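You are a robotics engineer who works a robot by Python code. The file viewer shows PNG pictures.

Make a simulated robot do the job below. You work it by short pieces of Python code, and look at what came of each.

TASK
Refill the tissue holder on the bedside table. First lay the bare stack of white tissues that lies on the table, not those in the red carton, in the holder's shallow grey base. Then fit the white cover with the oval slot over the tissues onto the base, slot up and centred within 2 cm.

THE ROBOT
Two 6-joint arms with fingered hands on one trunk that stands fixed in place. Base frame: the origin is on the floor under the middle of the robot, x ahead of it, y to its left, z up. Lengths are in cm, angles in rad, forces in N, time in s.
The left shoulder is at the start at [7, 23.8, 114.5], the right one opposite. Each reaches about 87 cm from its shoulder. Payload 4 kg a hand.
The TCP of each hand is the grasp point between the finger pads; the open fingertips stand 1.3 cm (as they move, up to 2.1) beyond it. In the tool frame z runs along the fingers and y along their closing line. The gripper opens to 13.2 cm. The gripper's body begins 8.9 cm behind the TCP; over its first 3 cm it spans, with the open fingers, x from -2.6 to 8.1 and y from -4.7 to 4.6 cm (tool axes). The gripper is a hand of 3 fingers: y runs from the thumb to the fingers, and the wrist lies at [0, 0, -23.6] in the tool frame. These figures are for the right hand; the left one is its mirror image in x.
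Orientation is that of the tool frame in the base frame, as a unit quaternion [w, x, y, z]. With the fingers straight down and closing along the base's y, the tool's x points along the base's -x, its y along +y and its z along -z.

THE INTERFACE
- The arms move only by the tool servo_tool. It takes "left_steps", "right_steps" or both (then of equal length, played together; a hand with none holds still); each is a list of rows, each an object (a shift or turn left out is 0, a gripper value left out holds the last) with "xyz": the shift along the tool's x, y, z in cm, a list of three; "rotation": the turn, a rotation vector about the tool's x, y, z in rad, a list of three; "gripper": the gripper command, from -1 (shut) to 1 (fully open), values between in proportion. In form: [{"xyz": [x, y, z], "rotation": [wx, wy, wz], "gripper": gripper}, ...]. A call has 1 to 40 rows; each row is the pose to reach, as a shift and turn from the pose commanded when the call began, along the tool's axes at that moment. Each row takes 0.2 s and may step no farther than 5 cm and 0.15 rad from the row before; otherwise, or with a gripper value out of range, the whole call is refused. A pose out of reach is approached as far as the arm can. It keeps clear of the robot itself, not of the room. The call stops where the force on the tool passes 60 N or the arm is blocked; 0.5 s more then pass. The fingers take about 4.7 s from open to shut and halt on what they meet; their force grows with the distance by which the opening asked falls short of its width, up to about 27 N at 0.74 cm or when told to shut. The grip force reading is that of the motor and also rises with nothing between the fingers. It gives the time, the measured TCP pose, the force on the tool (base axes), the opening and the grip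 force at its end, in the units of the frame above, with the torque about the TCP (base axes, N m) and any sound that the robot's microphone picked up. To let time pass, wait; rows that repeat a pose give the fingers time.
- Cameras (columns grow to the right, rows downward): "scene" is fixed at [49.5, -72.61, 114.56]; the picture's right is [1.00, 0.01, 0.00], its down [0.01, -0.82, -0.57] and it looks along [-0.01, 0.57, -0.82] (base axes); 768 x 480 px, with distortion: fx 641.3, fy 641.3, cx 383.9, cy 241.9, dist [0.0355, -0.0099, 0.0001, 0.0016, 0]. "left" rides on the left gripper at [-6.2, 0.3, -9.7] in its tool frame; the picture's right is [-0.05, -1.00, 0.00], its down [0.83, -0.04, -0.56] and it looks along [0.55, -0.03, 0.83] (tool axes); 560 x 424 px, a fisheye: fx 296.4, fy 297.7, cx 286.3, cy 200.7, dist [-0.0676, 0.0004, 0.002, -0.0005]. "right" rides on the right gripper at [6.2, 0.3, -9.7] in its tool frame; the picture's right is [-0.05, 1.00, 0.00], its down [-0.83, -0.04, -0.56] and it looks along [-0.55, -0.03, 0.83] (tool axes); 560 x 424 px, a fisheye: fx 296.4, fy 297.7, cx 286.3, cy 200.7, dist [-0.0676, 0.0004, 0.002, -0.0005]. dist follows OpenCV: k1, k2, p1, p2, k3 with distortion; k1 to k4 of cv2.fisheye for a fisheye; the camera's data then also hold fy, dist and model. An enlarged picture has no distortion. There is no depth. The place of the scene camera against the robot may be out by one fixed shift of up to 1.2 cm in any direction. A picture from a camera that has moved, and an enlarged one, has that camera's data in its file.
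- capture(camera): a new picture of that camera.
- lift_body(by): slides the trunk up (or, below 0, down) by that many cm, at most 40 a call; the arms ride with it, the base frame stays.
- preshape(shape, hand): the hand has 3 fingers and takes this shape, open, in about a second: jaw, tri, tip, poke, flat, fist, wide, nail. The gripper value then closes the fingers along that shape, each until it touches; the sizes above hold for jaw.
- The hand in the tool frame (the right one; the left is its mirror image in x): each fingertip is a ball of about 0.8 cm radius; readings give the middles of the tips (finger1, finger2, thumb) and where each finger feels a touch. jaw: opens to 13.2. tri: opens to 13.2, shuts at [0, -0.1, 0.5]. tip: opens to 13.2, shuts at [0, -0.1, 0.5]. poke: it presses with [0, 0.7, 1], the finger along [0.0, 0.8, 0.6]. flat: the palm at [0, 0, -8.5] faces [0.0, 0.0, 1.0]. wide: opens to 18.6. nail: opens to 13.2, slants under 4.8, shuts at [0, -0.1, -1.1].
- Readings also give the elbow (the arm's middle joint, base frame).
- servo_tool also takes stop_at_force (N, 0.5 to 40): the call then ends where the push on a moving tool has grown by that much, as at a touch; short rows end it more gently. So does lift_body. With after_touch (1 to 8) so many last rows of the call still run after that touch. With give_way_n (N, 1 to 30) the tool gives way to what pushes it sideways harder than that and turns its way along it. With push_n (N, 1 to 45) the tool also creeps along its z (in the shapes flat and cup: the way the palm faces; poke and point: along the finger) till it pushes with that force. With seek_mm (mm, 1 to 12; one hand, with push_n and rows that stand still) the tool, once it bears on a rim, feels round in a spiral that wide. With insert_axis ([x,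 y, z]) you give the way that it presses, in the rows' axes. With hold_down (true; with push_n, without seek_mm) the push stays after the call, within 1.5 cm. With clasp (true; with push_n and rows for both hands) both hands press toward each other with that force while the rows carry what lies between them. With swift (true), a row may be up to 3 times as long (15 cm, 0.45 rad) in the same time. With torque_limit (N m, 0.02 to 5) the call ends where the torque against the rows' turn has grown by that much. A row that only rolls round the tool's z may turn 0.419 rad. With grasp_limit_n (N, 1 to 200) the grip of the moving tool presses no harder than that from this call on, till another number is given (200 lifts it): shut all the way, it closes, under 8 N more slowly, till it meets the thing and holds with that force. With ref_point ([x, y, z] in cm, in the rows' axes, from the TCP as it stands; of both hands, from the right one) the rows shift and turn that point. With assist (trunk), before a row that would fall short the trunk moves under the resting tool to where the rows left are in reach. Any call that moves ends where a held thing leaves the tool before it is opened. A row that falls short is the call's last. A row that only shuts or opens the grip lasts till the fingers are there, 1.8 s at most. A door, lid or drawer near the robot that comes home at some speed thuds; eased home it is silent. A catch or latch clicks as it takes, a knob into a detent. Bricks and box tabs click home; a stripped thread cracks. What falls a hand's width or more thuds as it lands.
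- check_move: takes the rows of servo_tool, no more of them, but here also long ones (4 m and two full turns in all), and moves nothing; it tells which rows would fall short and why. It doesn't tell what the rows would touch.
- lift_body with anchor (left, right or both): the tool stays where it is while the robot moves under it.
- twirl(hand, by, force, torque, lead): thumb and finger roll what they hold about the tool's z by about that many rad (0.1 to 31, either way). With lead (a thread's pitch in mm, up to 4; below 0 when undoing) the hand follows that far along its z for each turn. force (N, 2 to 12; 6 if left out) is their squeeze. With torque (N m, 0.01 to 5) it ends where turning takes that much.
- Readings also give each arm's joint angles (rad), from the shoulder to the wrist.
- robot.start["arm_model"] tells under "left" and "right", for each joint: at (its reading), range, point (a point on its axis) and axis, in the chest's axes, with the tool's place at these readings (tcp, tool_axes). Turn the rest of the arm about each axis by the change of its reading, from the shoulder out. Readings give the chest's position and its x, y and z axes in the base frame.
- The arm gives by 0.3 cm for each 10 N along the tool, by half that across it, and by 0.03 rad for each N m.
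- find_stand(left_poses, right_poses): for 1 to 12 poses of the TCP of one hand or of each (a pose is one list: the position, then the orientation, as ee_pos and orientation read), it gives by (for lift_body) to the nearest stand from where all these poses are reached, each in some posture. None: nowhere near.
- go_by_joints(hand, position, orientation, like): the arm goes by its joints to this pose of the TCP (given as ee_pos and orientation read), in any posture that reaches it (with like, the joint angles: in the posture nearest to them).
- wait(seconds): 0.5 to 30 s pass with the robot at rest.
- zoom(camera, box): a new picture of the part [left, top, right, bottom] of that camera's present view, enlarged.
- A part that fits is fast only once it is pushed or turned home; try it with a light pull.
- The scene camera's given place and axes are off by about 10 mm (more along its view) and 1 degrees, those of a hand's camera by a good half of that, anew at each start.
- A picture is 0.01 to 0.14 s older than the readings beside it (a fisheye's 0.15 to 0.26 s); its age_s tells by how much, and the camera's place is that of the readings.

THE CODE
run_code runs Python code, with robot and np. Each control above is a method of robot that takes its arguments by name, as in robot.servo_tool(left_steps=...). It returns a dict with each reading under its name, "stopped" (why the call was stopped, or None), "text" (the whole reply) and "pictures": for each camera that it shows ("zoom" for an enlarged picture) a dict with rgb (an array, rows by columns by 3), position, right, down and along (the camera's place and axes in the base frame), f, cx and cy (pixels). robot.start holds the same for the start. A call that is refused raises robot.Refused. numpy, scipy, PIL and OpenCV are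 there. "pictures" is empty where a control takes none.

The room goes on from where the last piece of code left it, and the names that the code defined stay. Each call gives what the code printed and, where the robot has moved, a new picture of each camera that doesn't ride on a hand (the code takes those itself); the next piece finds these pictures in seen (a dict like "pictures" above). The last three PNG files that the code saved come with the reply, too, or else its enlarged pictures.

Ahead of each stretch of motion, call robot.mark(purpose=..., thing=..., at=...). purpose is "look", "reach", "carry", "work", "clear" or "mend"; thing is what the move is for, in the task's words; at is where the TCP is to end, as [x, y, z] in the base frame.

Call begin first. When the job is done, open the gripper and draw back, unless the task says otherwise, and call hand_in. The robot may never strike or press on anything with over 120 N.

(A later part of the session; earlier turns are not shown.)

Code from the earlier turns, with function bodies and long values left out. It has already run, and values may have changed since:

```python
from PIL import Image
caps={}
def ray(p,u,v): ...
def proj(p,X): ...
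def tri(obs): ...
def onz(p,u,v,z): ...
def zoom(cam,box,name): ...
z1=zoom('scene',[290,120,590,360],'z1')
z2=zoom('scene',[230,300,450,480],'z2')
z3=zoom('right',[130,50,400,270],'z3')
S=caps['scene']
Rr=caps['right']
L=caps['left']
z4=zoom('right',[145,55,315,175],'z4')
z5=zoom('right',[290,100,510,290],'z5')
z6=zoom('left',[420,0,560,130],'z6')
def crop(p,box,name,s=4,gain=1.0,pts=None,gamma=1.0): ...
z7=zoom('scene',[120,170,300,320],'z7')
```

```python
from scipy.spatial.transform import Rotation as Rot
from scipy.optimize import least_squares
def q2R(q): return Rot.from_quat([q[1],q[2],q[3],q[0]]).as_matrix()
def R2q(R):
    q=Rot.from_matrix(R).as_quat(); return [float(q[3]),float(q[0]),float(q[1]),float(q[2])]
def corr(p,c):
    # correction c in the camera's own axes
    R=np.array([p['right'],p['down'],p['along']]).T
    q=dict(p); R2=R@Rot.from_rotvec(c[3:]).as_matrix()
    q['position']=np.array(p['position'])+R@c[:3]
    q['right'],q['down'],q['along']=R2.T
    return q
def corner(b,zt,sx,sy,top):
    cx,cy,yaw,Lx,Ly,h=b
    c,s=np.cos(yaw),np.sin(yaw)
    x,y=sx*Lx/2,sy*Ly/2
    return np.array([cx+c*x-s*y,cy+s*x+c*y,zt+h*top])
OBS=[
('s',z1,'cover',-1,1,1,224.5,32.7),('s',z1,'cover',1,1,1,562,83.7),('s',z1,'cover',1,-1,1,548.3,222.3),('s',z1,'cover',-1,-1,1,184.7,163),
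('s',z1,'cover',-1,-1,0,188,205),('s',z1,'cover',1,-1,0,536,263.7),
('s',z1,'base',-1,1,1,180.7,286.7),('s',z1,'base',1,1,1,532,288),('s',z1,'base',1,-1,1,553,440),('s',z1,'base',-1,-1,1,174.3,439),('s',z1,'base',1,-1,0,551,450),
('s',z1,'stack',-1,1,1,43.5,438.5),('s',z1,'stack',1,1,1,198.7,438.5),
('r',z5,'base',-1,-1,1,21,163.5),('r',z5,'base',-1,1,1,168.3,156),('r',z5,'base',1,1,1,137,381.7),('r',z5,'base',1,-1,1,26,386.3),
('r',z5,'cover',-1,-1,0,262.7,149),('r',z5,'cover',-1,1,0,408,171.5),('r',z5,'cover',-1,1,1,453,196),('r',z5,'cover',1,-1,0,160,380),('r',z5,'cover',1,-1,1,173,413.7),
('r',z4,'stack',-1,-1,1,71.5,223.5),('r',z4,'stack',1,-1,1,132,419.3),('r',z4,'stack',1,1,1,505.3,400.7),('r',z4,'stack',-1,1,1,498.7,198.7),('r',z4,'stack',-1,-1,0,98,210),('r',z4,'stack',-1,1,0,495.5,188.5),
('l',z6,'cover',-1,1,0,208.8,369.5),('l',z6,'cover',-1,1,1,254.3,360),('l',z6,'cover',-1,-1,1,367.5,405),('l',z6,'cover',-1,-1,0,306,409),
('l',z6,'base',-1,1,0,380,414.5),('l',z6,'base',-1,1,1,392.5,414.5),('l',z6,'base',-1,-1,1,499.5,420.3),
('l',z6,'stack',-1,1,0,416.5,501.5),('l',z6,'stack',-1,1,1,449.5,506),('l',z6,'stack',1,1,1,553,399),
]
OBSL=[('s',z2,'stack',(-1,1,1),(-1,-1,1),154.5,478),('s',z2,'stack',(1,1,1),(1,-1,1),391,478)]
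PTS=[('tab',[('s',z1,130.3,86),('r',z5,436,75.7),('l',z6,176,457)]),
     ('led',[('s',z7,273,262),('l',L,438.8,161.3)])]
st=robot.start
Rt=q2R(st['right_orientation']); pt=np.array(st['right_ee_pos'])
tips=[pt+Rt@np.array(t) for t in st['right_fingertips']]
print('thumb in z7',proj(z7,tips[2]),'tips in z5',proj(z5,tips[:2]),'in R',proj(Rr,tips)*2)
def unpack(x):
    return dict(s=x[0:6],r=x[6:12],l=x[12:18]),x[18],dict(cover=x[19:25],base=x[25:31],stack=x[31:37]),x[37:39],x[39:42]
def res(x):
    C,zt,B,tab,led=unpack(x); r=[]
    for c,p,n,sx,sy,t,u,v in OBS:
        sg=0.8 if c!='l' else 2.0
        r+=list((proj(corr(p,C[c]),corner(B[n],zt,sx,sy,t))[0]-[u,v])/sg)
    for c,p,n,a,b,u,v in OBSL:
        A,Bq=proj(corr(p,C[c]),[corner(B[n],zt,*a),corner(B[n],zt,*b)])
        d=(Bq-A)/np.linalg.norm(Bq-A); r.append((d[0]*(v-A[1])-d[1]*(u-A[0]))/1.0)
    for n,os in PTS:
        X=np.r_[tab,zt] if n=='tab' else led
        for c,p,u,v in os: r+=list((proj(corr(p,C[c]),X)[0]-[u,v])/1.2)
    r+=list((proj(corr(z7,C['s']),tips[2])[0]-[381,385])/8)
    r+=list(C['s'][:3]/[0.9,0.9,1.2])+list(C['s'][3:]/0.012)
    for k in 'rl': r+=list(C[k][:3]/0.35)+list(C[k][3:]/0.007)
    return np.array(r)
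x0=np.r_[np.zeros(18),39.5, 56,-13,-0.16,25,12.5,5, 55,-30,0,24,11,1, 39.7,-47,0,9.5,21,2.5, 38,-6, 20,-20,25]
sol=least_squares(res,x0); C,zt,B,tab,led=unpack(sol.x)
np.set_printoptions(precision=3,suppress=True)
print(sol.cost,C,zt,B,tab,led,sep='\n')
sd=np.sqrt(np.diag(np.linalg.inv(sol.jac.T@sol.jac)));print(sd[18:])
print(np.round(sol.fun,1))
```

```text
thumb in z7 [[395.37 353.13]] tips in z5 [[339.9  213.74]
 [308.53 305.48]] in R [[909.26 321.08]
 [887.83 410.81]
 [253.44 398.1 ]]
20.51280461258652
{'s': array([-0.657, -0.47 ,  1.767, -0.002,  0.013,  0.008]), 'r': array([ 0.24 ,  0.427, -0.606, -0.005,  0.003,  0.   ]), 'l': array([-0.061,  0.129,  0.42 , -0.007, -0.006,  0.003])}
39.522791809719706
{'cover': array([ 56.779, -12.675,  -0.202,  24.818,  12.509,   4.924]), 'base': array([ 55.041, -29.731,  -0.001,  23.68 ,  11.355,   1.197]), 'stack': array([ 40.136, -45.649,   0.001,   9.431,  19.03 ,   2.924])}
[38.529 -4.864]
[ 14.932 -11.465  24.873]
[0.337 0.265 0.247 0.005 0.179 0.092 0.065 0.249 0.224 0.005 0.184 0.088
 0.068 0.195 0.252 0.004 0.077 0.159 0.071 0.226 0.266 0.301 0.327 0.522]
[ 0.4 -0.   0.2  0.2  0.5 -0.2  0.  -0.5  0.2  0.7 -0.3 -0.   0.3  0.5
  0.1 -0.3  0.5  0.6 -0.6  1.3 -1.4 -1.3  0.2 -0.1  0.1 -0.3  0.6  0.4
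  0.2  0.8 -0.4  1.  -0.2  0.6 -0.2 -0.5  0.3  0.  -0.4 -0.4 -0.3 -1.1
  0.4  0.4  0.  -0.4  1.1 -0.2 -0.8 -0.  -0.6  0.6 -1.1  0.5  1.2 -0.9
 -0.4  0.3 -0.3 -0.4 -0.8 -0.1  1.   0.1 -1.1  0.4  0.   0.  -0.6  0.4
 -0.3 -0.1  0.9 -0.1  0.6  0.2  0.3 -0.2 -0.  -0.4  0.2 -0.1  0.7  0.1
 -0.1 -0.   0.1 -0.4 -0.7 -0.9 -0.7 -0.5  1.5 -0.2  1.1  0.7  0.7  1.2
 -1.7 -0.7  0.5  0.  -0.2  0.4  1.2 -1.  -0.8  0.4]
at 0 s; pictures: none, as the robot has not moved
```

```python
cs=lambda p:corr(p,C['s']); cr=lambda p:corr(p,C['r'])
for z in [43,44,45,46,47,48]:
    print(z,'scene -x edge',onz(cs(z2),415,200,z),onz(cs(z2),408,478,z),'right',onz(cr(z4),350,446.5,z),onz(cr(z4),80,458.5,z))
    print('   +y edge',onz(cs(z2),600,141,z),onz(cr(z3),321,380,z))
print('bottom',onz(cr(z4),380,433.5,zt),onz(cr(z4),80,447,zt))
z8=zoom('right',[60,130,220,424],'z8')
z9=zoom('right',[370,110,530,400],'z9')
z10=zoom('scene',[40,0,300,320],'z10')
```

```text
43 scene -x edge [ 45.545 -40.987  43.   ] [ 45.575 -52.747  43.   ] right [ 46.712 -44.176  43.   ] [ 46.671 -58.276  43.   ]
   +y edge [ 53.714 -38.185  43.   ] [ 54.498 -39.415  43.   ]
44 scene -x edge [ 45.592 -41.416  44.   ] [ 45.621 -53.009  44.   ] right [ 46.235 -43.984  44.   ] [ 46.195 -57.705  44.   ]
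   +y edge [ 53.645 -38.655  44.   ] [ 53.813 -39.35   44.   ]
45 scene -x edge [ 45.639 -41.846  45.   ] [ 45.668 -53.272  45.   ] right [ 45.759 -43.791  45.   ] [ 45.72  -57.134  45.   ]
   +y edge [ 53.575 -39.124  45.   ] [ 53.127 -39.285  45.   ]
46 scene -x edge [ 45.685 -42.275  46.   ] [ 45.714 -53.534  46.   ] right [ 45.282 -43.599  46.   ] [ 45.245 -56.562  46.   ]
   +y edge [ 53.506 -39.593  46.   ] [ 52.442 -39.22   46.   ]
47 scene -x edge [ 45.732 -42.705  47.   ] [ 45.76  -53.797  47.   ] right [ 44.806 -43.406  47.   ] [ 44.769 -55.991  47.   ]
   +y edge [ 53.437 -40.063  47.   ] [ 51.756 -39.156  47.   ]
48 scene -x edge [ 45.778 -43.134  48.   ] [ 45.806 -54.059  48.   ] right [ 44.329 -43.213  48.   ] [ 44.294 -55.42   48.   ]
   +y edge [ 53.367 -40.532  48.   ] [ 51.071 -39.091  48.   ]
bottom [ 47.661 -43.066  39.523] [ 47.615 -60.027  39.523]
z8 (560, 560, 3) {'position': array([ 28.93, -37.24,  79.51]), 'right': array([0.052, 0.999, 0.   ]), 'down': array([ 0.832, -0.043,  0.553]), 'along': array([ 0.552, -0.029, -0.833]), 'f': 226.3, 'cx': 485.0, 'cy': 74.6, 'age_s': 0.193}
z9 (560, 560, 3) {'position': array([ 28.93, -37.24,  79.51]), 'right': array([0.052, 0.999, 0.   ]), 'down': array([ 0.832, -0.043,  0.553]), 'along': array([ 0.552, -0.029, -0.833]), 'f': 214.5, 'cx': 99.7, 'cy': 99.7, 'age_s': 0.193}
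z10 (480, 768, 3) {'position': array([ 49.5 , -72.61, 114.56]), 'right': array([1.   , 0.012, 0.   ]), 'down': array([ 0.01 , -0.819, -0.574]), 'along': array([-0.007,  0.574, -0.819]), 'f': 965.8, 'cx': 584.9, 'cy': 362.5, 'age_s': 0.095}
at 0 s; pictures: z8.png, z9.png, z10.png
```

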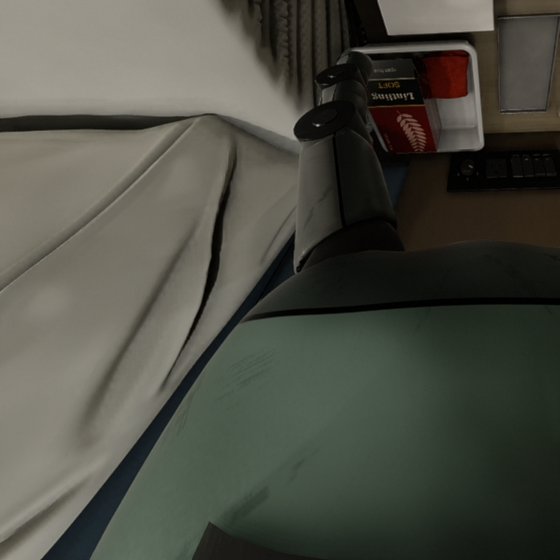

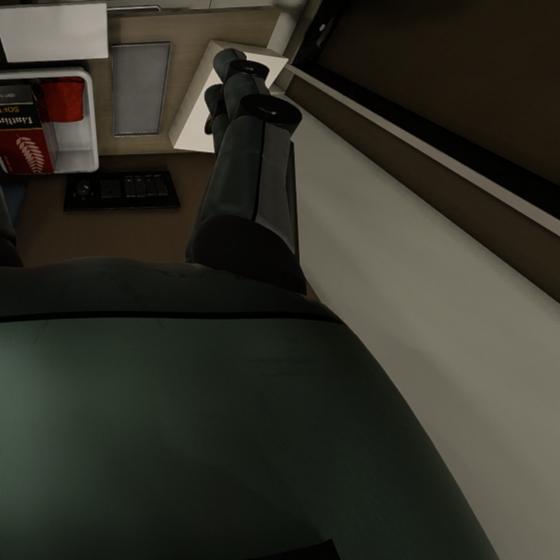

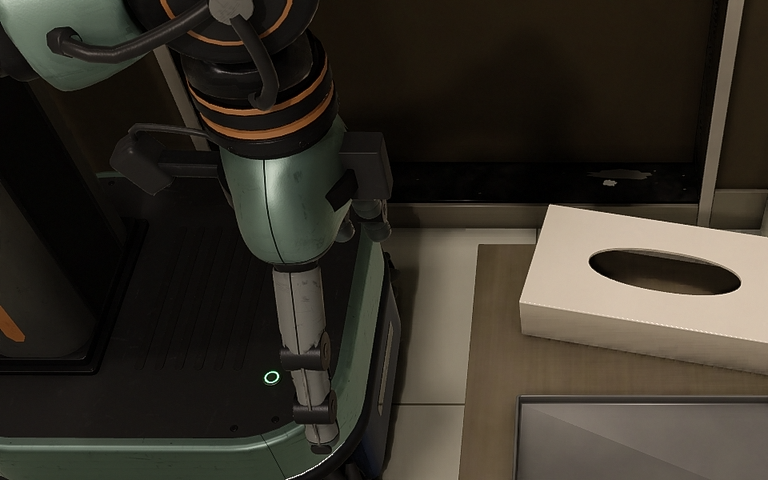

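```python
z8=zoom('right',[80,160,190,290],'z8')
z9=zoom('right',[400,125,510,250],'z9')
crop(z8,(0,0,560,560),'c1',s=2,gamma=0.55,pts=proj(cr(z8),tips))
crop(z9,(0,0,560,560),'c2',s=2,gamma=0.55,pts=proj(cr(z9),tips))
crop(z7,(240,0,460,450),'c3',s=2,gamma=0.55,pts=proj(cs(z7),tips))
```

```text
z8 (560, 560, 3) {'position': array([ 28.93, -37.24,  79.51]), 'right': array([0.052, 0.999, 0.   ]), 'down': array([ 0.832, -0.043,  0.553]), 'along': array([ 0.552, -0.029, -0.833]), 'f': 952.6, 'cx': 884.1, 'cy': 172.3, 'age_s': 0.193}
z9 (560, 560, 3) {'position': array([ 28.93, -37.24,  79.51]), 'right': array([0.052, 0.999, 0.   ]), 'down': array([ 0.832, -0.043,  0.553]), 'along': array([ 0.552, -0.029, -0.833]), 'f': 877.5, 'cx': -358.8, 'cy': 336.1, 'age_s': 0.193}
at 0 s; pictures: c1.png, c2.png, c3.png
```

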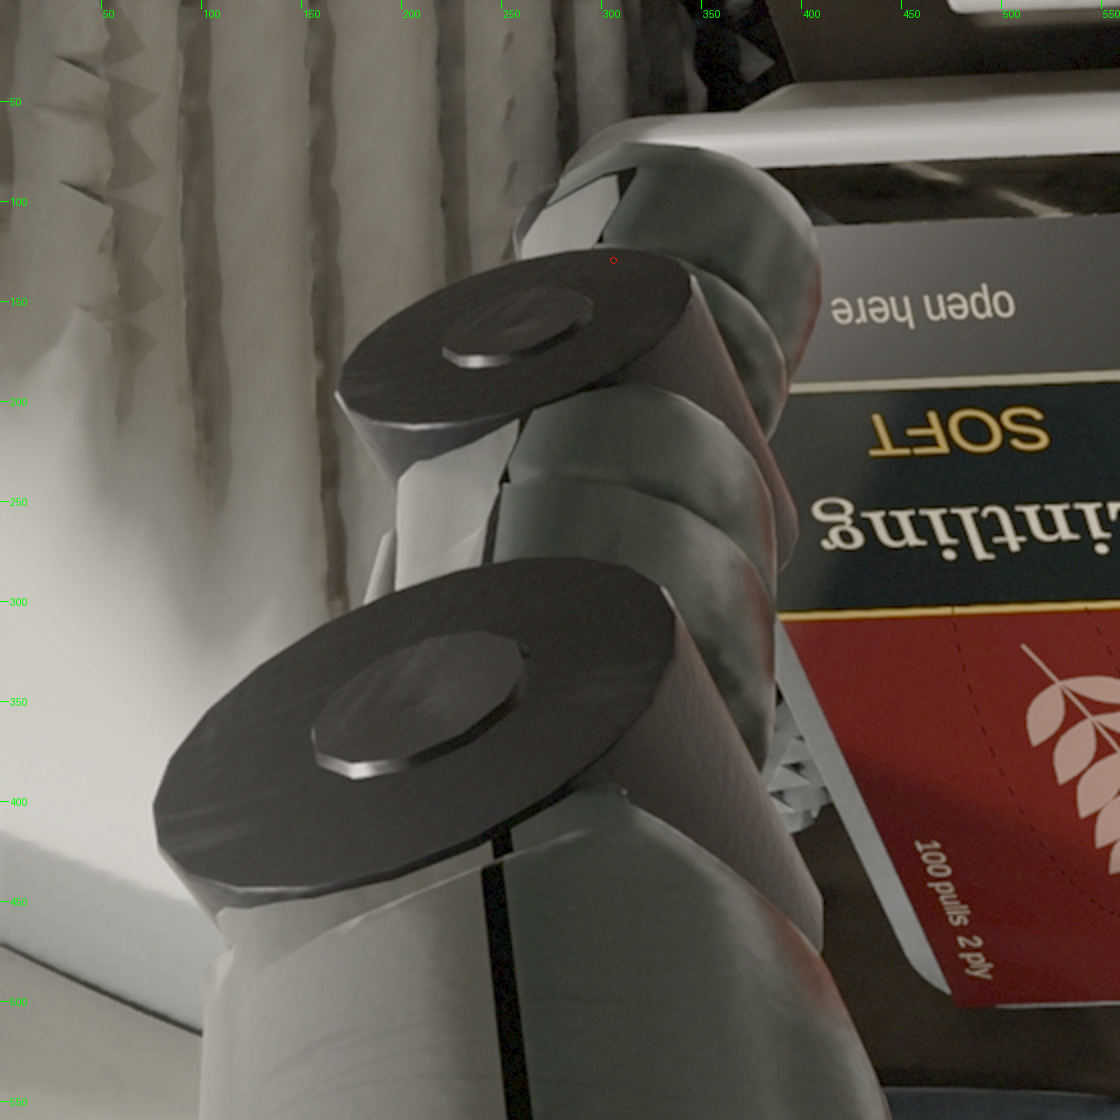

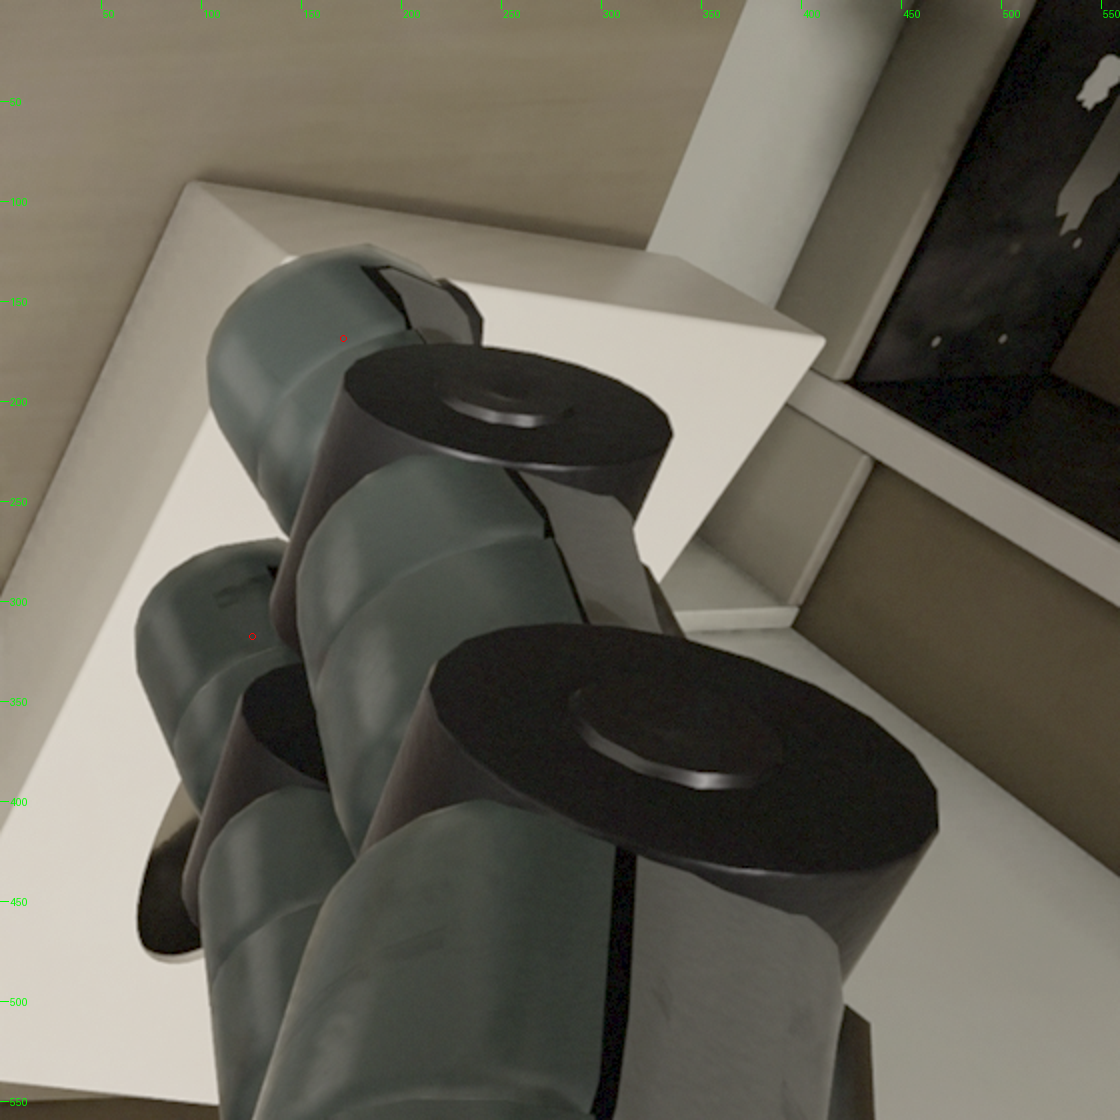

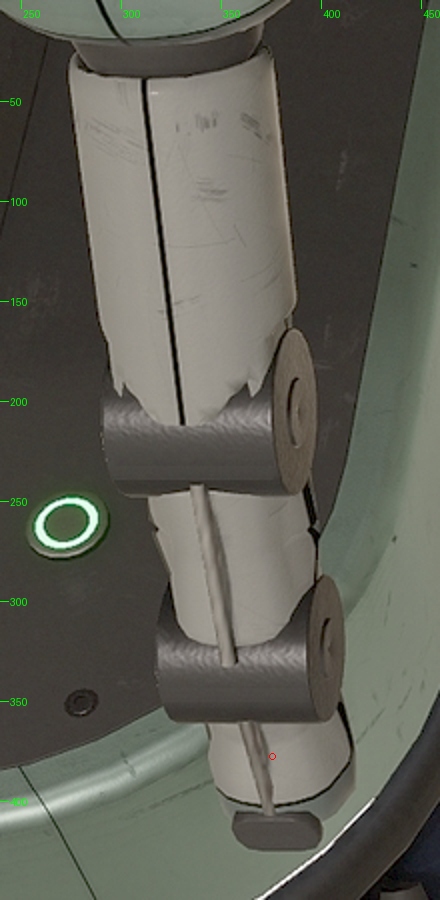

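```python
SIL=[(z8,2,[(380,83),(400,100),(410,128),(410,150),(355,73)]),
     (z9,0,[(104,192),(106,167),(118,147),(143,130),(165,123)]),
     (z9,1,[(68,325),(70,302),(90,280),(120,270)])]
def res2(x):
    r=list(res(x[:42])); C=unpack(x)[0]
    for p,i,ps in SIL:
        q=corr(p,C['r'])
        for u,v in ps:
            o,d=ray(q,u,v); w=tips[i]-o
            r.append((np.linalg.norm(w-d*(w@d))-(x[43] if i==2 else x[42]))/0.06)
    r+= [(x[42]-0.8)/0.05,(x[43]-0.88)/0.07]
    return np.array(r)
sol2=least_squares(res2,np.r_[sol.x,0.8,0.88]); C,zt,B,tab,led=unpack(sol2.x)
print(sol2.cost,C,zt,B,tab,led,sol2.x[42:],sep='\n')
print(np.round(sol2.fun[-40:],1))
def onx(p,u,v,xt):
    o,d=ray(p,u,v); o=Rt.T@(o-pt); d=Rt.T@d
    return o+d*(xt-o[0])/d[0]
print('thumb distal',onx(cr(z8),258,166,1.1),onx(cr(z8),168,195,1.1),onx(cr(z8),346,140,1.1),'mid',onx(cr(z8),211,355,1.2),onx(cr(z8),77,403,1.2),onx(cr(z8),336,305,1.2))
print('scene: distal',onx(cs(z7),401,323,-1.1),'mid',onx(cs(z7),386,205,-1.2))
print('f1 distal',onx(cr(z9),252,200,2.2),'mid',onx(cr(z9),335,368,2.3))
for z in [44,45,46]:
    print(z,'scene -x edge',onz(cs(z2),415,200,z),onz(cs(z2),408,478,z),'right',onz(cr(z4),350,446.5,z),onz(cr(z4),80,458.5,z))
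    print('   +y edge',onz(cs(z2),600,141,z),onz(cr(z3),321,380,z))
for uv in [(415,190),(420,168),(432,152),(450,143),(470,141)]: print(onz(cs(z2),*uv,45.3))
print('carton',tri([(cs(z2),549,374),(cr(z3),176,341)]),tri([(cs(z2),709,374),(cr(z3),203,439)]),tri([(cs(z2),458,396),(cr(z3),176,341)]))
```

```text
23.388847124593728
{'s': array([-0.652, -0.554,  1.153, -0.004,  0.011,  0.008]), 'r': array([ 0.058,  0.334, -0.969, -0.007,  0.003, -0.001]), 'l': array([-0.11 ,  0.268,  0.394, -0.009, -0.005,  0.004])}
39.572093069987524
{'cover': array([ 56.685, -12.762,  -0.202,  24.956,  12.558,   4.952]), 'base': array([ 54.954, -29.895,  -0.001,  23.82 ,  11.413,   1.204]), 'stack': array([ 39.973, -45.906,   0.002,   9.49 ,  19.145,   2.932])}
[38.337 -4.933]
[ 14.595 -11.614  24.89 ]
[0.798 0.908]
[-0.  -0.   0.  -0.2  0.5 -1.2 -0.7 -0.6  1.  -0.3  1.   0.7  0.2  1.
 -2.8 -0.9  0.4 -0.1 -0.3  0.8  1.1 -1.2 -0.7  0.5  0.   0.4  0.   0.2
 -0.3  0.1  0.1 -0.1 -0.5 -0.6 -0.2  0.5  0.4  0.3 -0.   0.4]
thumb distal [ 1.1   -6.691 -1.98 ] [ 1.1   -7.38  -2.476] [ 1.1   -5.939 -1.508] mid [ 1.2   -5.361 -5.016] [ 1.2   -6.14  -5.495] [ 1.2   -4.594 -4.456]
scene: distal [-1.1   -7.832 -2.685] mid [-1.2   -6.553 -5.722]
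f1 distal [ 2.2    6.656 -2.175] mid [ 2.3    5.505 -5.235]
44 scene -x edge [ 45.463 -41.606  44.   ] [ 45.502 -53.278  44.   ] right [ 46.135 -44.242  44.   ] [ 46.105 -58.078  44.   ]
   +y edge [ 53.57  -38.823  44.   ] [ 53.775 -39.57   44.   ]
45 scene -x edge [ 45.511 -42.033  45.   ] [ 45.55  -53.538  45.   ] right [ 45.657 -44.048  45.   ] [ 45.628 -57.505  45.   ]
   +y edge [ 53.503 -39.29   45.   ] [ 53.087 -39.504  45.   ]
46 scene -x edge [ 45.559 -42.461  46.   ] [ 45.598 -53.799  46.   ] right [ 45.179 -43.854  46.   ] [ 45.15  -56.933  46.   ]
   +y edge [ 53.435 -39.758  46.   ] [ 52.399 -39.439  46.   ]
[ 45.513 -41.707  45.3  ]
[ 45.7   -40.697  45.3  ]
[ 46.2   -39.951  45.3  ]
[ 46.972 -39.528  45.3  ]
[ 47.838 -39.433  45.3  ]
carton (array([ 49.839, -50.551,  45.16 ]), [1.58, 1.58]) (array([ 57.215, -50.299,  47.528]), [0.01, 0.01]) (array([ 47.544, -50.799,  46.587]), [0.08, 0.08])
at 0 s; pictures: none, as the robot has not moved
```

```python
AM=robot.start['arm_model']['right']
def fk(q,chest_z=114.59,am=AM):
    R=np.eye(3);t=np.zeros(3);pts=[]
    for i in range(7):
        p=np.array(am['point'][i]);a=np.array(am['axis'][i]);pts.append(R@p+t)
        if np.linalg.norm(a)==0: continue
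        Ri=Rot.from_rotvec(a/np.linalg.norm(a)*(q[i]-am['at'][i])).as_matrix()
        t=t+R@(p-Ri@p);R=R@Ri
    o=np.array([0.07,-0.17,chest_z])
    return R@np.array(am['tcp'])+t+o,R@np.array(am['tool_axes']).T,np.array(pts)+o
R0=np.diag([-1.,1,-1])
def Ry(yaw): return Rot.from_rotvec([0,0,yaw]).as_matrix()@R0
def ik(p,R,cz,q0):
    def f(q):
        a,b,_=fk(q,cz); return np.r_[a-p,30*Rot.from_matrix(b@R.T).as_rotvec(),q[2]]
    s=least_squares(f,q0); return s.x,np.linalg.norm(s.fun)
keys=[([35.2,-37.6,60],0.4),([39.5,-38,50],1.5708),([40,-38.7,42.6],1.5708),([39.5,-38,51],1.5),([50,-32,51],0.7),([62.2,-29.9,49],0),([62.2,-29.9,42.9],0),([56.7,-12.8,52],-0.2),([56.7,-12.8,44],-0.2),([55,-29.9,52],0),([55,-29.9,44],0)]
for dz in [0,-10,-20,-25,-30]:
    print('dz',dz); q=np.array(AM['at'])
    for p,y in keys:
        q1,e=ik(np.array(p),Ry(y),114.59+dz,q)
        if e<0.1:q=q1
        print('  ',p,y,np.round(q1,2),round(e,2),np.round(fk(q1,114.59+dz)[2][3],1))
print(robot.find_stand(right_poses=[list(p)+R2q(Ry(y)) for p,y in keys[1:]]))
cl=lambda p:corr(p,C['l'])
print('wall foot',onz(cl(L),497/2,100/2,0),onz(cl(L),497/2,350/2,0),onz(cs(S),300,153,0))
crop(L,(100,0,400,424),'c1',s=3,gamma=0.45)
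crop(S,(200,0,620,200),'c2',s=3,gamma=0.45)
```

```text
dz 0
   [35.2, -37.6, 60] 0.4 [-0.22  0.52  0.    1.8   0.51 -1.55 -1.86] 0.0 [  3.8 -39.7  86.8]
   [39.5, -38, 50] 1.5708 [-0.    0.33  0.    1.3   0.34 -1.31 -3.23] 0.0 [  9.9 -34.3  84.4]
   [40, -38.7, 42.6] 1.5708 [ 0.17  0.27  0.    0.84  0.31 -1.04 -3.35] 0.0 [ 15.  -32.5  84.7]
   [39.5, -38, 51] 1.5 [-0.01  0.34 -0.    1.34  0.35 -1.35 -3.15] 0.0 [  9.6 -34.6  84.4]
   [50, -32, 51] 0.7 [ 0.35  0.15 -0.    0.95  0.15 -1.3  -2.36] 0.0 [ 20.6 -28.8  85.9]
   [62.2, -29.9, 49] 0 [ 0.81  0.09  0.    0.19  0.07 -0.92 -1.67] 4.97 [ 32.1 -26.6  94.8]
   [62.2, -29.9, 42.9] 0 [ 0.73  0.08  0.    0.19  0.07 -0.79 -1.67] 8.45 [ 30.5 -26.4  92.9]
   [56.7, -12.8, 52] -0.2 [ 0.81 -0.17 -0.    0.19 -0.14 -1.01 -1.17] 0.27 [ 31.9 -18.3  95.1]
   [56.7, -12.8, 44] -0.2 [ 0.7  -0.16  0.    0.19 -0.15 -0.83 -1.17] 4.78 [ 29.6 -18.8  92.4]
   [55, -29.9, 52] 0 [ 0.57  0.1  -0.    0.65  0.09 -1.22 -1.66] 0.0 [ 26.6 -27.1  89.4]
   [55, -29.9, 44] 0 [ 0.69  0.09  0.    0.19  0.09 -0.83 -1.68] 3.18 [ 29.6 -26.7  91.9]
dz -10
   [35.2, -37.6, 60] 0.4 [-0.22  0.77  0.    2.06  0.75 -1.71 -1.63] 0.0 [  4.8 -46.1  81.5]
   [39.5, -38, 50] 1.5708 [-0.07  0.46 -0.    1.67  0.46 -1.59 -3.1 ] 0.0 [  7.9 -38.   75.8]
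   [40, -38.7, 42.6] 1.5708 [-0.01  0.37  0.    1.38  0.38 -1.39 -3.21] 0.0 [  9.7 -35.5  74.8]
   [39.5, -38, 51] 1.5 [-0.07  0.47  0.    1.7   0.47 -1.61 -3.01] 0.0 [  7.9 -38.5  76. ]
   [50, -32, 51] 0.7 [ 0.27  0.2  -0.    1.37  0.19 -1.64 -2.31] 0.0 [ 18.4 -30.2  75.2]
   [62.2, -29.9, 49] 0 [ 0.95  0.09  0.    0.19  0.06 -1.14 -1.67] 0.23 [ 34.7 -26.9  88.6]
   [62.2, -29.9, 42.9] 0 [ 0.86  0.09  0.    0.19  0.07 -1.   -1.67] 2.98 [ 33.1 -26.7  86.2]
   [56.7, -12.8, 52] -0.2 [ 0.53 -0.22 -0.    1.   -0.18 -1.55 -1.25] 0.0 [ 25.5 -17.   79.3]
   [56.7, -12.8, 44] -0.2 [ 0.67 -0.18 -0.    0.52 -0.15 -1.2  -1.2 ] 0.0 [ 28.8 -18.   81.8]
   [55, -29.9, 52] 0 [ 0.45  0.13 -0.    1.16  0.12 -1.61 -1.62] 0.0 [ 23.4 -27.9  77.3]
   [55, -29.9, 44] 0 [ 0.52  0.11  0.    0.79  0.1  -1.32 -1.65] 0.0 [ 25.3 -27.3  78.5]
dz -20
   [35.2, -37.6, 60] 0.4 [-0.17  1.15 -0.    2.23  1.14 -1.68 -1.37] 0.0 [  7.7 -53.2  81.3]
   [39.5, -38, 50] 1.5708 [-0.05  0.63  0.    1.92  0.65 -1.8  -2.93] 0.0 [  8.6 -42.8  68.7]
   [40, -38.7, 42.6] 1.5708 [-0.06  0.51 -0.    1.72  0.51 -1.64 -3.07] 0.0 [  8.3 -39.5  66.6]
   [39.5, -38, 51] 1.5 [-0.05  0.65 -0.    1.95  0.68 -1.82 -2.84] 0.0 [  8.8 -43.3  69.1]
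   [50, -32, 51] 0.7 [ 0.32  0.25  0.    1.62  0.25 -1.94 -2.26] 0.0 [ 19.5 -31.7  66.1]
   [62.2, -29.9, 49] 0 [ 0.74  0.11  0.    0.91  0.08 -1.65 -1.64] 0.0 [ 30.6 -27.5  73.1]
   [62.2, -29.9, 42.9] 0 [ 0.78  0.1   0.    0.63  0.07 -1.42 -1.65] 0.0 [ 31.6 -27.1  74.2]
   [56.7, -12.8, 52] -0.2 [ 0.55 -0.26  0.    1.29 -0.23 -1.85 -1.3 ] 0.0 [ 25.7 -15.7  69.8]
   [56.7, -12.8, 44] -0.2 [ 0.53 -0.22  0.    1.08 -0.19 -1.61 -1.26] 0.0 [ 25.3 -16.7  69.2]
   [55, -29.9, 52] 0 [ 0.48  0.15 -0.    1.42  0.14 -1.91 -1.59] 0.0 [ 24.3 -28.8  68. ]
   [55, -29.9, 44] 0 [ 0.45  0.13 -0.    1.23  0.12 -1.68 -1.62] 0.0 [ 23.4 -28.1  67.3]
dz -25
   [35.2, -37.6, 60] 0.4 [-0.17  1.49 -0.    2.28  1.4  -1.49 -1.26] 0.0 [  9.5 -55.8  86.7]
   [39.5, -38, 50] 1.5708 [-0.01  0.73  0.    2.02  0.78 -1.89 -2.83] 0.0 [  9.7 -45.3  65.8]
   [40, -38.7, 42.6] 1.5708 [-0.05  0.6   0.    1.85  0.61 -1.75 -2.99] 0.0 [  8.6 -41.9  63. ]
   [39.5, -38, 51] 1.5 [-0.    0.75 -0.    2.03  0.81 -1.9  -2.74] 0.0 [ 10.  -45.8  66.3]
   [50, -32, 51] 0.7 [ 0.37  0.27  0.    1.71  0.29 -2.07 -2.23] 0.0 [ 21.  -32.3  62. ]
   [62.2, -29.9, 49] 0 [ 0.75  0.12  0.    1.04  0.09 -1.8  -1.63] 0.0 [ 30.9 -27.7  68.5]
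   [62.2, -29.9, 42.9] 0 [ 0.74  0.11  0.    0.87  0.08 -1.61 -1.64] 0.0 [ 30.7 -27.4  68.2]
   [56.7, -12.8, 52] -0.2 [ 0.59 -0.27 -0.    1.38 -0.25 -1.98 -1.31] 0.0 [ 26.7 -15.2  65.7]
   [56.7, -12.8, 44] -0.2 [ 0.53 -0.24  0.    1.22 -0.21 -1.77 -1.29] 0.0 [ 25.4 -16.1  64.4]
   [55, -29.9, 52] 0 [ 0.53  0.16  0.    1.51  0.16 -2.04 -1.58] 0.0 [ 25.6 -29.1  63.9]
   [55, -29.9, 44] 0 [ 0.46  0.15  0.    1.36  0.14 -1.82 -1.6 ] 0.0 [ 23.8 -28.5  62.6]
dz -30
   [35.2, -37.6, 60] 0.4 [-0.04  1.57 -0.    2.29  1.55 -1.55 -1.25] 0.36 [  9.9 -55.9  84.6]
   [39.5, -38, 50] 1.5708 [ 0.05  0.83  0.    2.09  0.93 -1.96 -2.74] 0.0 [ 11.1 -47.6  63.3]
   [40, -38.7, 42.6] 1.5708 [-0.02  0.69 -0.    1.95  0.73 -1.84 -2.89] 0.0 [  9.5 -44.4  60. ]
   [39.5, -38, 51] 1.5 [ 0.07  0.85  0.    2.1   0.96 -1.97 -2.65] 0.0 [ 11.4 -48.   63.8]
   [50, -32, 51] 0.7 [ 0.45  0.29  0.    1.77  0.32 -2.21 -2.2 ] 0.0 [ 22.9 -32.9  58.2]
   [62.2, -29.9, 49] 0 [ 0.79  0.13 -0.    1.13  0.1  -1.93 -1.63] 0.0 [ 31.7 -27.9  64.4]
   [62.2, -29.9, 42.9] 0 [ 0.75  0.12  0.    1.02  0.09 -1.77 -1.63] 0.0 [ 30.8 -27.6  63.3]
   [56.7, -12.8, 52] -0.2 [ 0.66 -0.29 -0.    1.44 -0.26 -2.1  -1.33] 0.0 [ 28.1 -14.8  62.1]
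   [56.7, -12.8, 44] -0.2 [ 0.56 -0.26  0.    1.33 -0.23 -1.9  -1.3 ] 0.0 [ 26.  -15.5  60.1]
   [55, -29.9, 52] 0 [ 0.6   0.17  0.    1.57  0.17 -2.17 -1.57] 0.0 [ 27.3 -29.4  60.3]
   [55, -29.9, 44] 0 [ 0.5   0.16 -0.    1.46  0.15 -1.96 -1.59] 0.0 [ 24.7 -28.9  58.3]
{'stopped': None, 'text': 'by: None', 'by': None, 'pictures': {}}
wall foot [32.32  33.919  0.   ] [-5.804 33.859  0.   ] [29.463 33.657  0.   ]
at 0 s; pictures: scene, c1.png, c2.png
```

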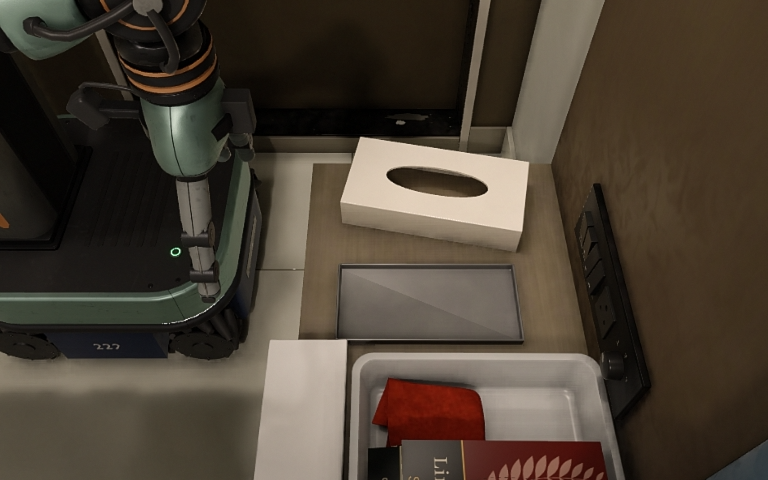

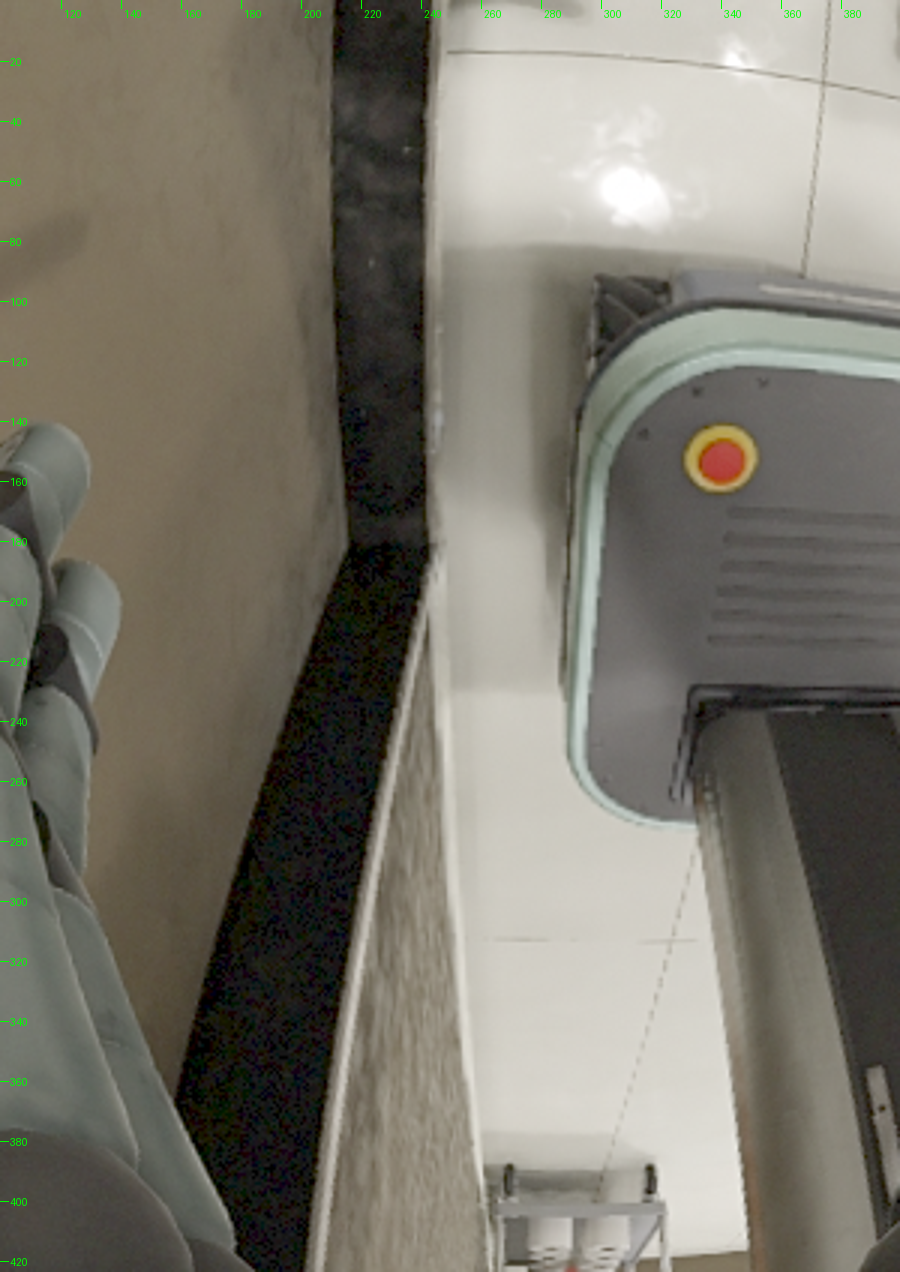

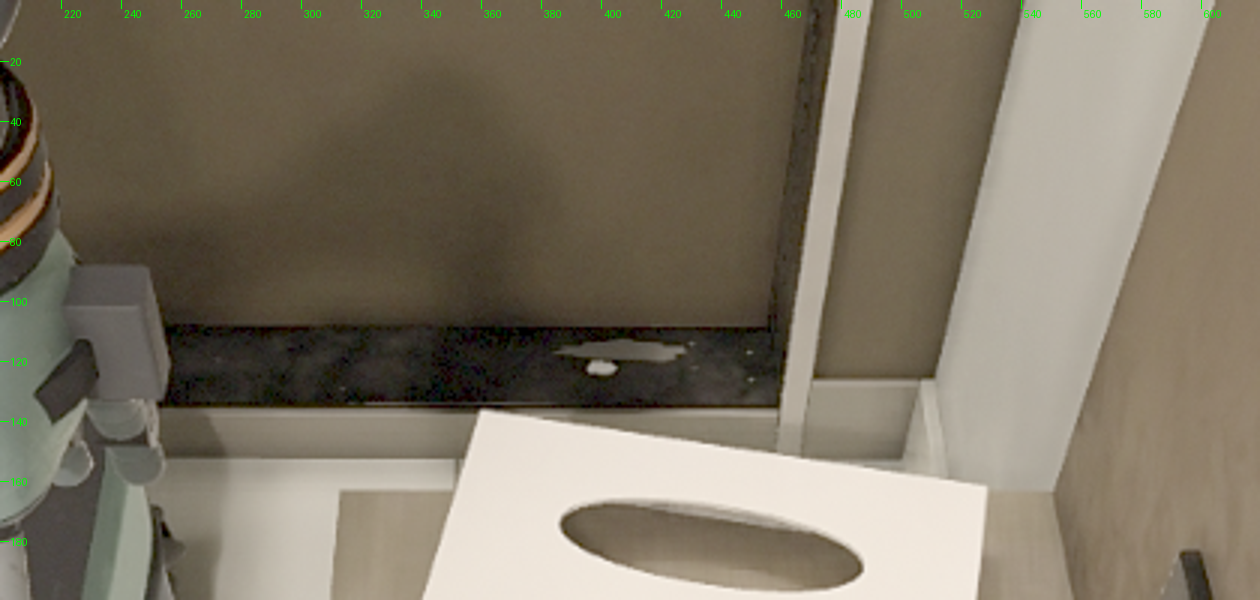

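```python
from scipy.spatial.transform import Slerp
cmd={'p':np.array(robot.start['right_ee_pos'],float),'R':q2R(robot.start['right_orientation'])}
def rows_for(poses,grips=None):
    rows=[]
    for i,(p,R) in enumerate(poses):
        r={'xyz':[float(a) for a in cmd['R'].T@(np.array(p)-cmd['p'])],'rotation':[float(a) for a in Rot.from_matrix(cmd['R'].T@R).as_rotvec()]}
        if grips is not None and grips[i] is not None: r['gripper']=float(grips[i])
        rows.append(r)
    return rows
for z in [66,68,69.85,71,73,75]:
    r=robot.check_move(right_steps=rows_for([([40,-38.7,z],Ry(1.5708))]))
    print(z,r['text'],np.round(ik(np.array([40,-38.7,z]),Ry(1.5708),114.59,np.array(AM['at']))[0],3))
```

```text
66 every row is in reach
right fingertips at the last pose, as now bent (base frame): [[32.4, -39.9, 65.5], [32.4, -37.5, 65.5], [47.3, -38.7, 65.6]] [-0.055  0.568  0.     1.808  0.575 -1.717 -3.013]
68 every row is in reach
right fingertips at the last pose, as now bent (base frame): [[32.4, -39.9, 67.5], [32.4, -37.5, 67.5], [47.3, -38.7, 67.6]] [-0.048  0.604 -0.     1.855  0.617 -1.757 -2.979]
69.85 every row is in reach
right fingertips at the last pose, as now bent (base frame): [[32.4, -39.9, 69.4], [32.4, -37.5, 69.4], [47.3, -38.7, 69.5]] [-0.039  0.64   0.     1.896  0.659 -1.792 -2.945]
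71 every row is in reach
right fingertips at the last pose, as now bent (base frame): [[32.4, -39.9, 70.5], [32.4, -37.5, 70.5], [47.3, -38.7, 70.6]] [-0.032  0.662  0.     1.919  0.687 -1.813 -2.924]
73 every row is in reach
right fingertips at the last pose, as now bent (base frame): [[32.4, -39.9, 72.5], [32.4, -37.5, 72.5], [47.3, -38.7, 72.6]] [-0.017  0.702 -0.     1.957  0.737 -1.847 -2.886]
75 every row is in reach
right fingertips at the last pose, as now bent (base frame): [[32.4, -39.9, 74.5], [32.4, -37.5, 74.5], [47.3, -38.7, 74.6]] [ 0.002  0.743  0.     1.991  0.79  -1.879 -2.848]
at 0 s; pictures: scene
```

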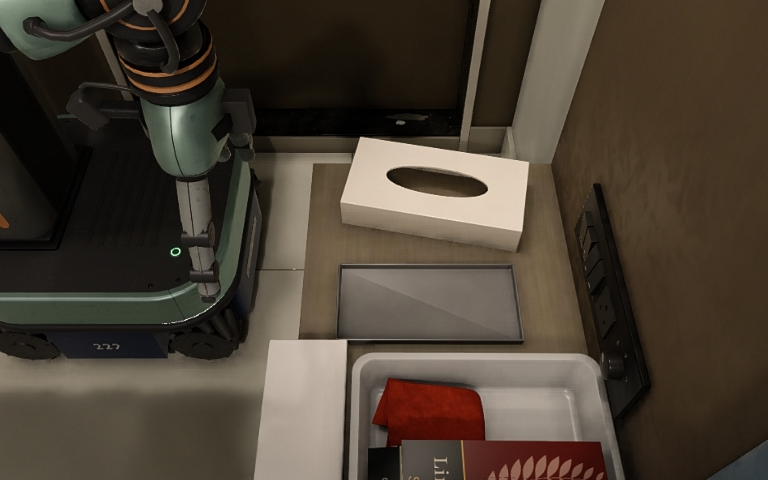

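```python
last=[robot.start]
def show(r):
    last[0]=r
    R=q2R(r['right_orientation'])
    print('t',r['time_s'],'stopped',r['stopped'],'pos',r['right_ee_pos'],'rot',np.round(Rot.from_matrix(R@R0.T).as_euler('xyz'),3))
    print(' F',r['right_wrist_force'],'T',r['right_ft_torque'],'w',r['right_width'],'g',r['right_gripper_force'],'tips',r['right_fingertips'])
    print(' q',r['right_joint angles'],'chest',r['chest position'],'leftF',r['left_wrist_force'])
    ex={k:v for k,v in r.items() if k not in robot.start}
    if ex: print(' ',ex)
def sync(r):
    cmd['p']=np.array(r['right_ee_pos'],float);cmd['R']=q2R(r['right_orientation'])
def run(poses,grips=None,**kw):
    r=robot.servo_tool(right_steps=rows_for(poses,grips),**kw)
    if r['stopped']: sync(r)
    else: cmd['p']=np.array(poses[-1][0],float);cmd['R']=poses[-1][1]
    show(r); return r
def ease(n): 
    t=np.arange(1,n+1)/n; return 0.5*t+0.5*(3*t**2-2*t**3)
def line(p,R,n):
    sl=Slerp([0,1],Rot.from_matrix([cmd['R'],R]))
    return [(cmd['p']+(np.array(p)-cmd['p'])*s,sl(min(s,1)).as_matrix()) for s in ease(n)]
def lift(by,**kw):
    r=robot.lift_body(by=by,**kw)
    if r['stopped']: sync(r)
    elif 'anchor' not in kw: cmd['p']=cmd['p']+[0,0,by]
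    show(r); return r
def cap(c,name=None,s=2):
    p=robot.capture(camera=c)['pictures'][c]
    if name: Image.fromarray(p['rgb']).resize((p['rgb'].shape[1]*s,p['rgb'].shape[0]*s),Image.LANCZOS).save(name+'.png')
    return p
def allc(n): return [corner(B[n],zt,a,b,t) for a in(-1,1) for b in (-1,1) for t in (0,1)]
robot.mark(purpose='reach',thing='stack of white tissues',at=[40,-38.6,42.6])
ps=line([40,-38.6,70],Ry(1.5708),14)
r=run(ps,[0.64]*14)
R1=cap('right'); st1=r
crop(R1,(0,0,560,424),'c1',s=3,gamma=0.8,pts=proj(cr(R1),allc('stack')+allc('base')+allc('cover')))
```

```text
t 3.9 stopped None pos [39.89, -38.61, 69.98] rot [0.001 0.001 1.569]
 F [0.9, 0.1, -0.2] T [-0.02, -0.02, 0.0] w 10.67 g 0.0 tips [[1.16, 6.21, 0.48], [-1.12, 6.21, 0.5], [0.03, -6.36, 0.41]]
 q [-0.045, 0.654, 0.0, 1.913, 0.675, -1.796, -2.929] chest [0.09, -0.17, 114.59] leftF [0.3, -0.3, 0.1]
  {"right joints allow a turn about the tool's z of": [5.934, 0.0]}
at 4 s; pictures: scene, c1.png
```

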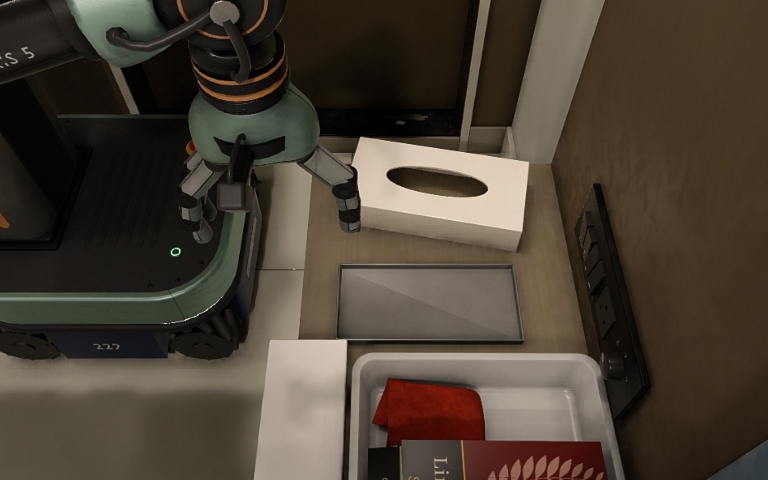

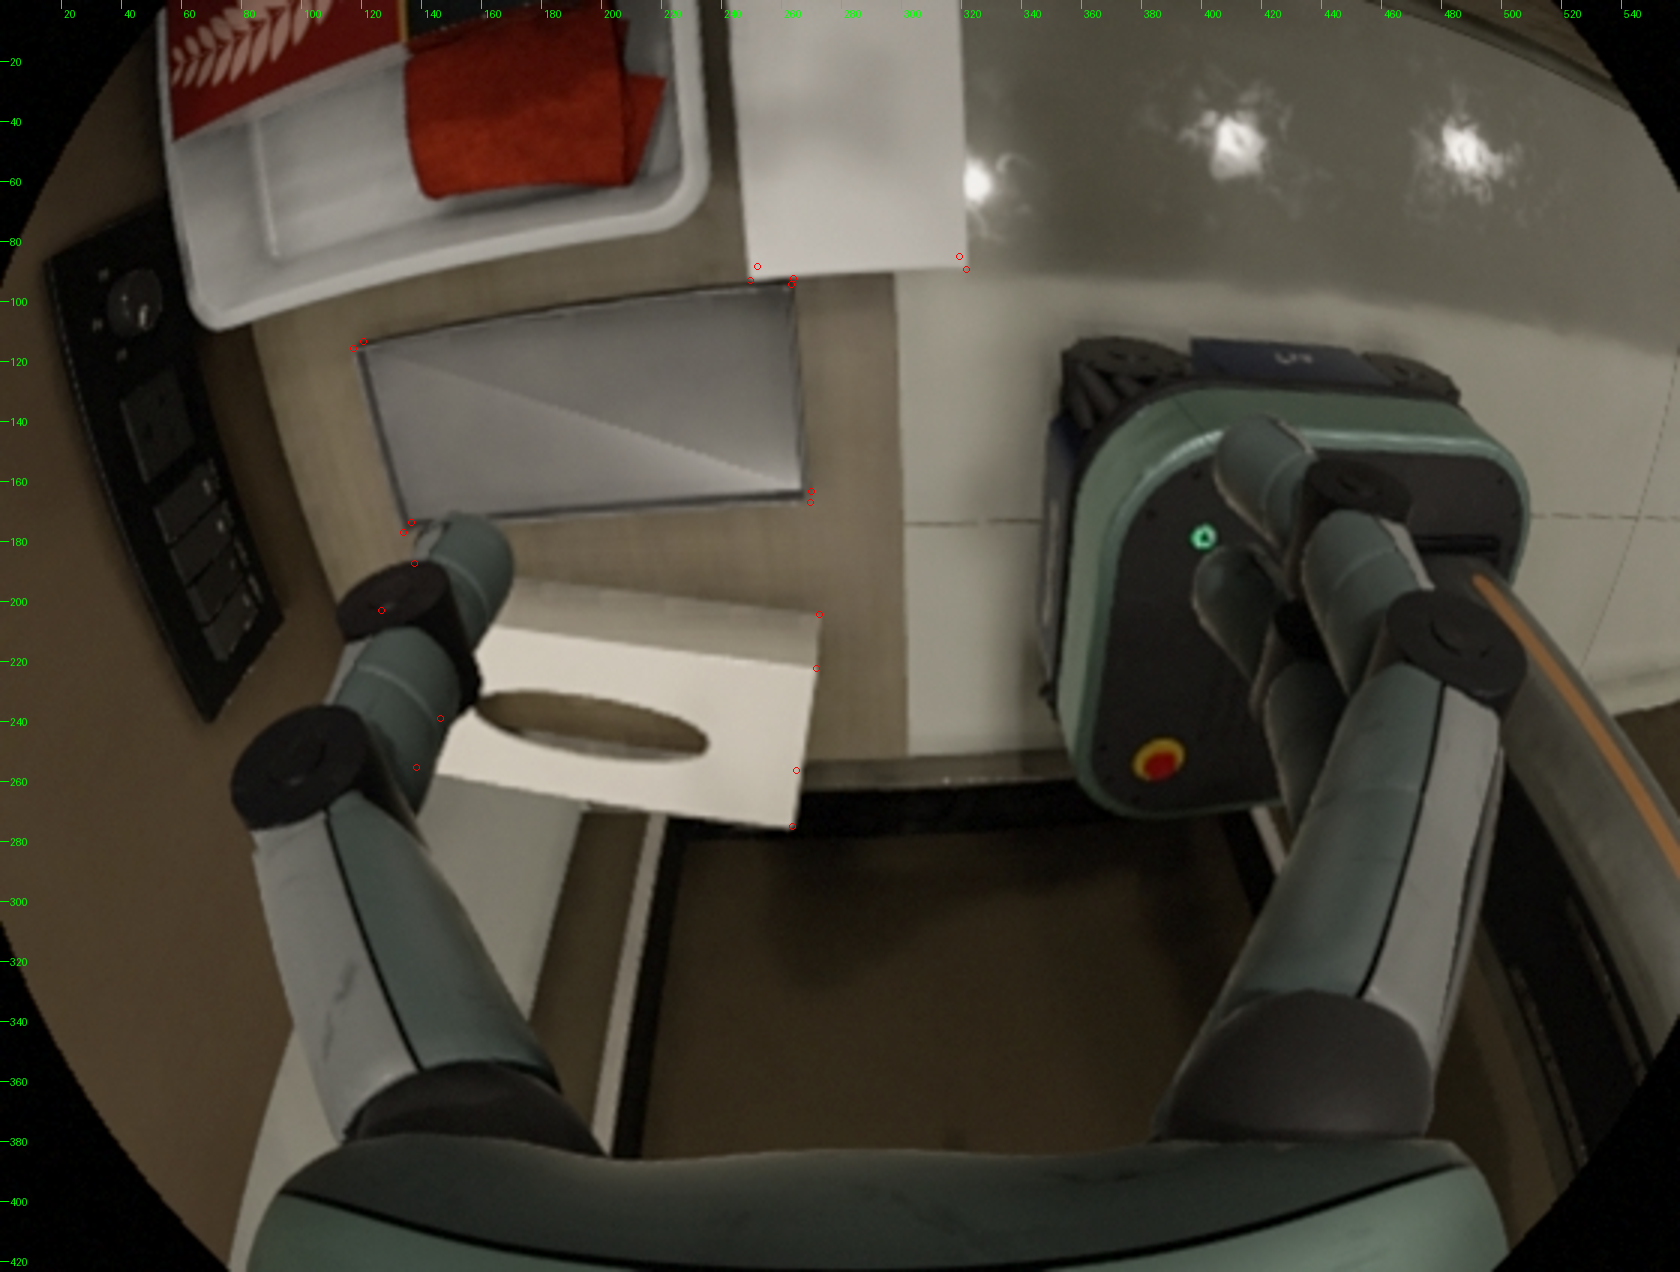

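```python
y1=robot.zoom(camera='right',box=[110,20,340,200])['pictures']['zoom']
y2=robot.zoom(camera='right',box=[130,150,330,290])['pictures']['zoom']
y3=robot.zoom(camera='scene',box=[170,130,380,260])['pictures']['zoom']
r=lift(-20); st2=r
R2=cap('right')
crop(R2,(0,0,560,424),'c1',s=3,gamma=0.8,pts=proj(cr(R2),allc('stack')+allc('base')+allc('cover')))
y4=robot.zoom(camera='scene',box=[210,270,420,400])['pictures']['zoom']
def tipsof(r): return [np.array(r['right_ee_pos'])+q2R(r['right_orientation'])@np.array(t) for t in r['right_fingertips']]
crop(y4,(0,0,768,480),'c2',s=2,gamma=0.7,pts=proj(cs(y4),tipsof(st2)))
crop(y3,(0,0,768,480),'c3',s=2,gamma=0.7,pts=proj(cs(y3),tipsof(st1)))
```

```text
t 6.8 stopped None pos [39.97, -38.55, 50.08] rot [0.001 0.001 1.569]
 F [-0.8, 0.1, -0.2] T [-0.01, -0.01, 0.02] w 10.67 g 0.0 tips [[1.16, 6.21, 0.48], [-1.12, 6.21, 0.5], [0.03, -6.36, 0.41]]
 q [-0.044, 0.658, 0.0, 1.915, 0.677, -1.798, -2.927] chest [0.03, -0.04, 94.51] leftF [0.6, 0.1, 0.2]
at 7 s; pictures: scene, c1.png, c2.png, c3.png
```

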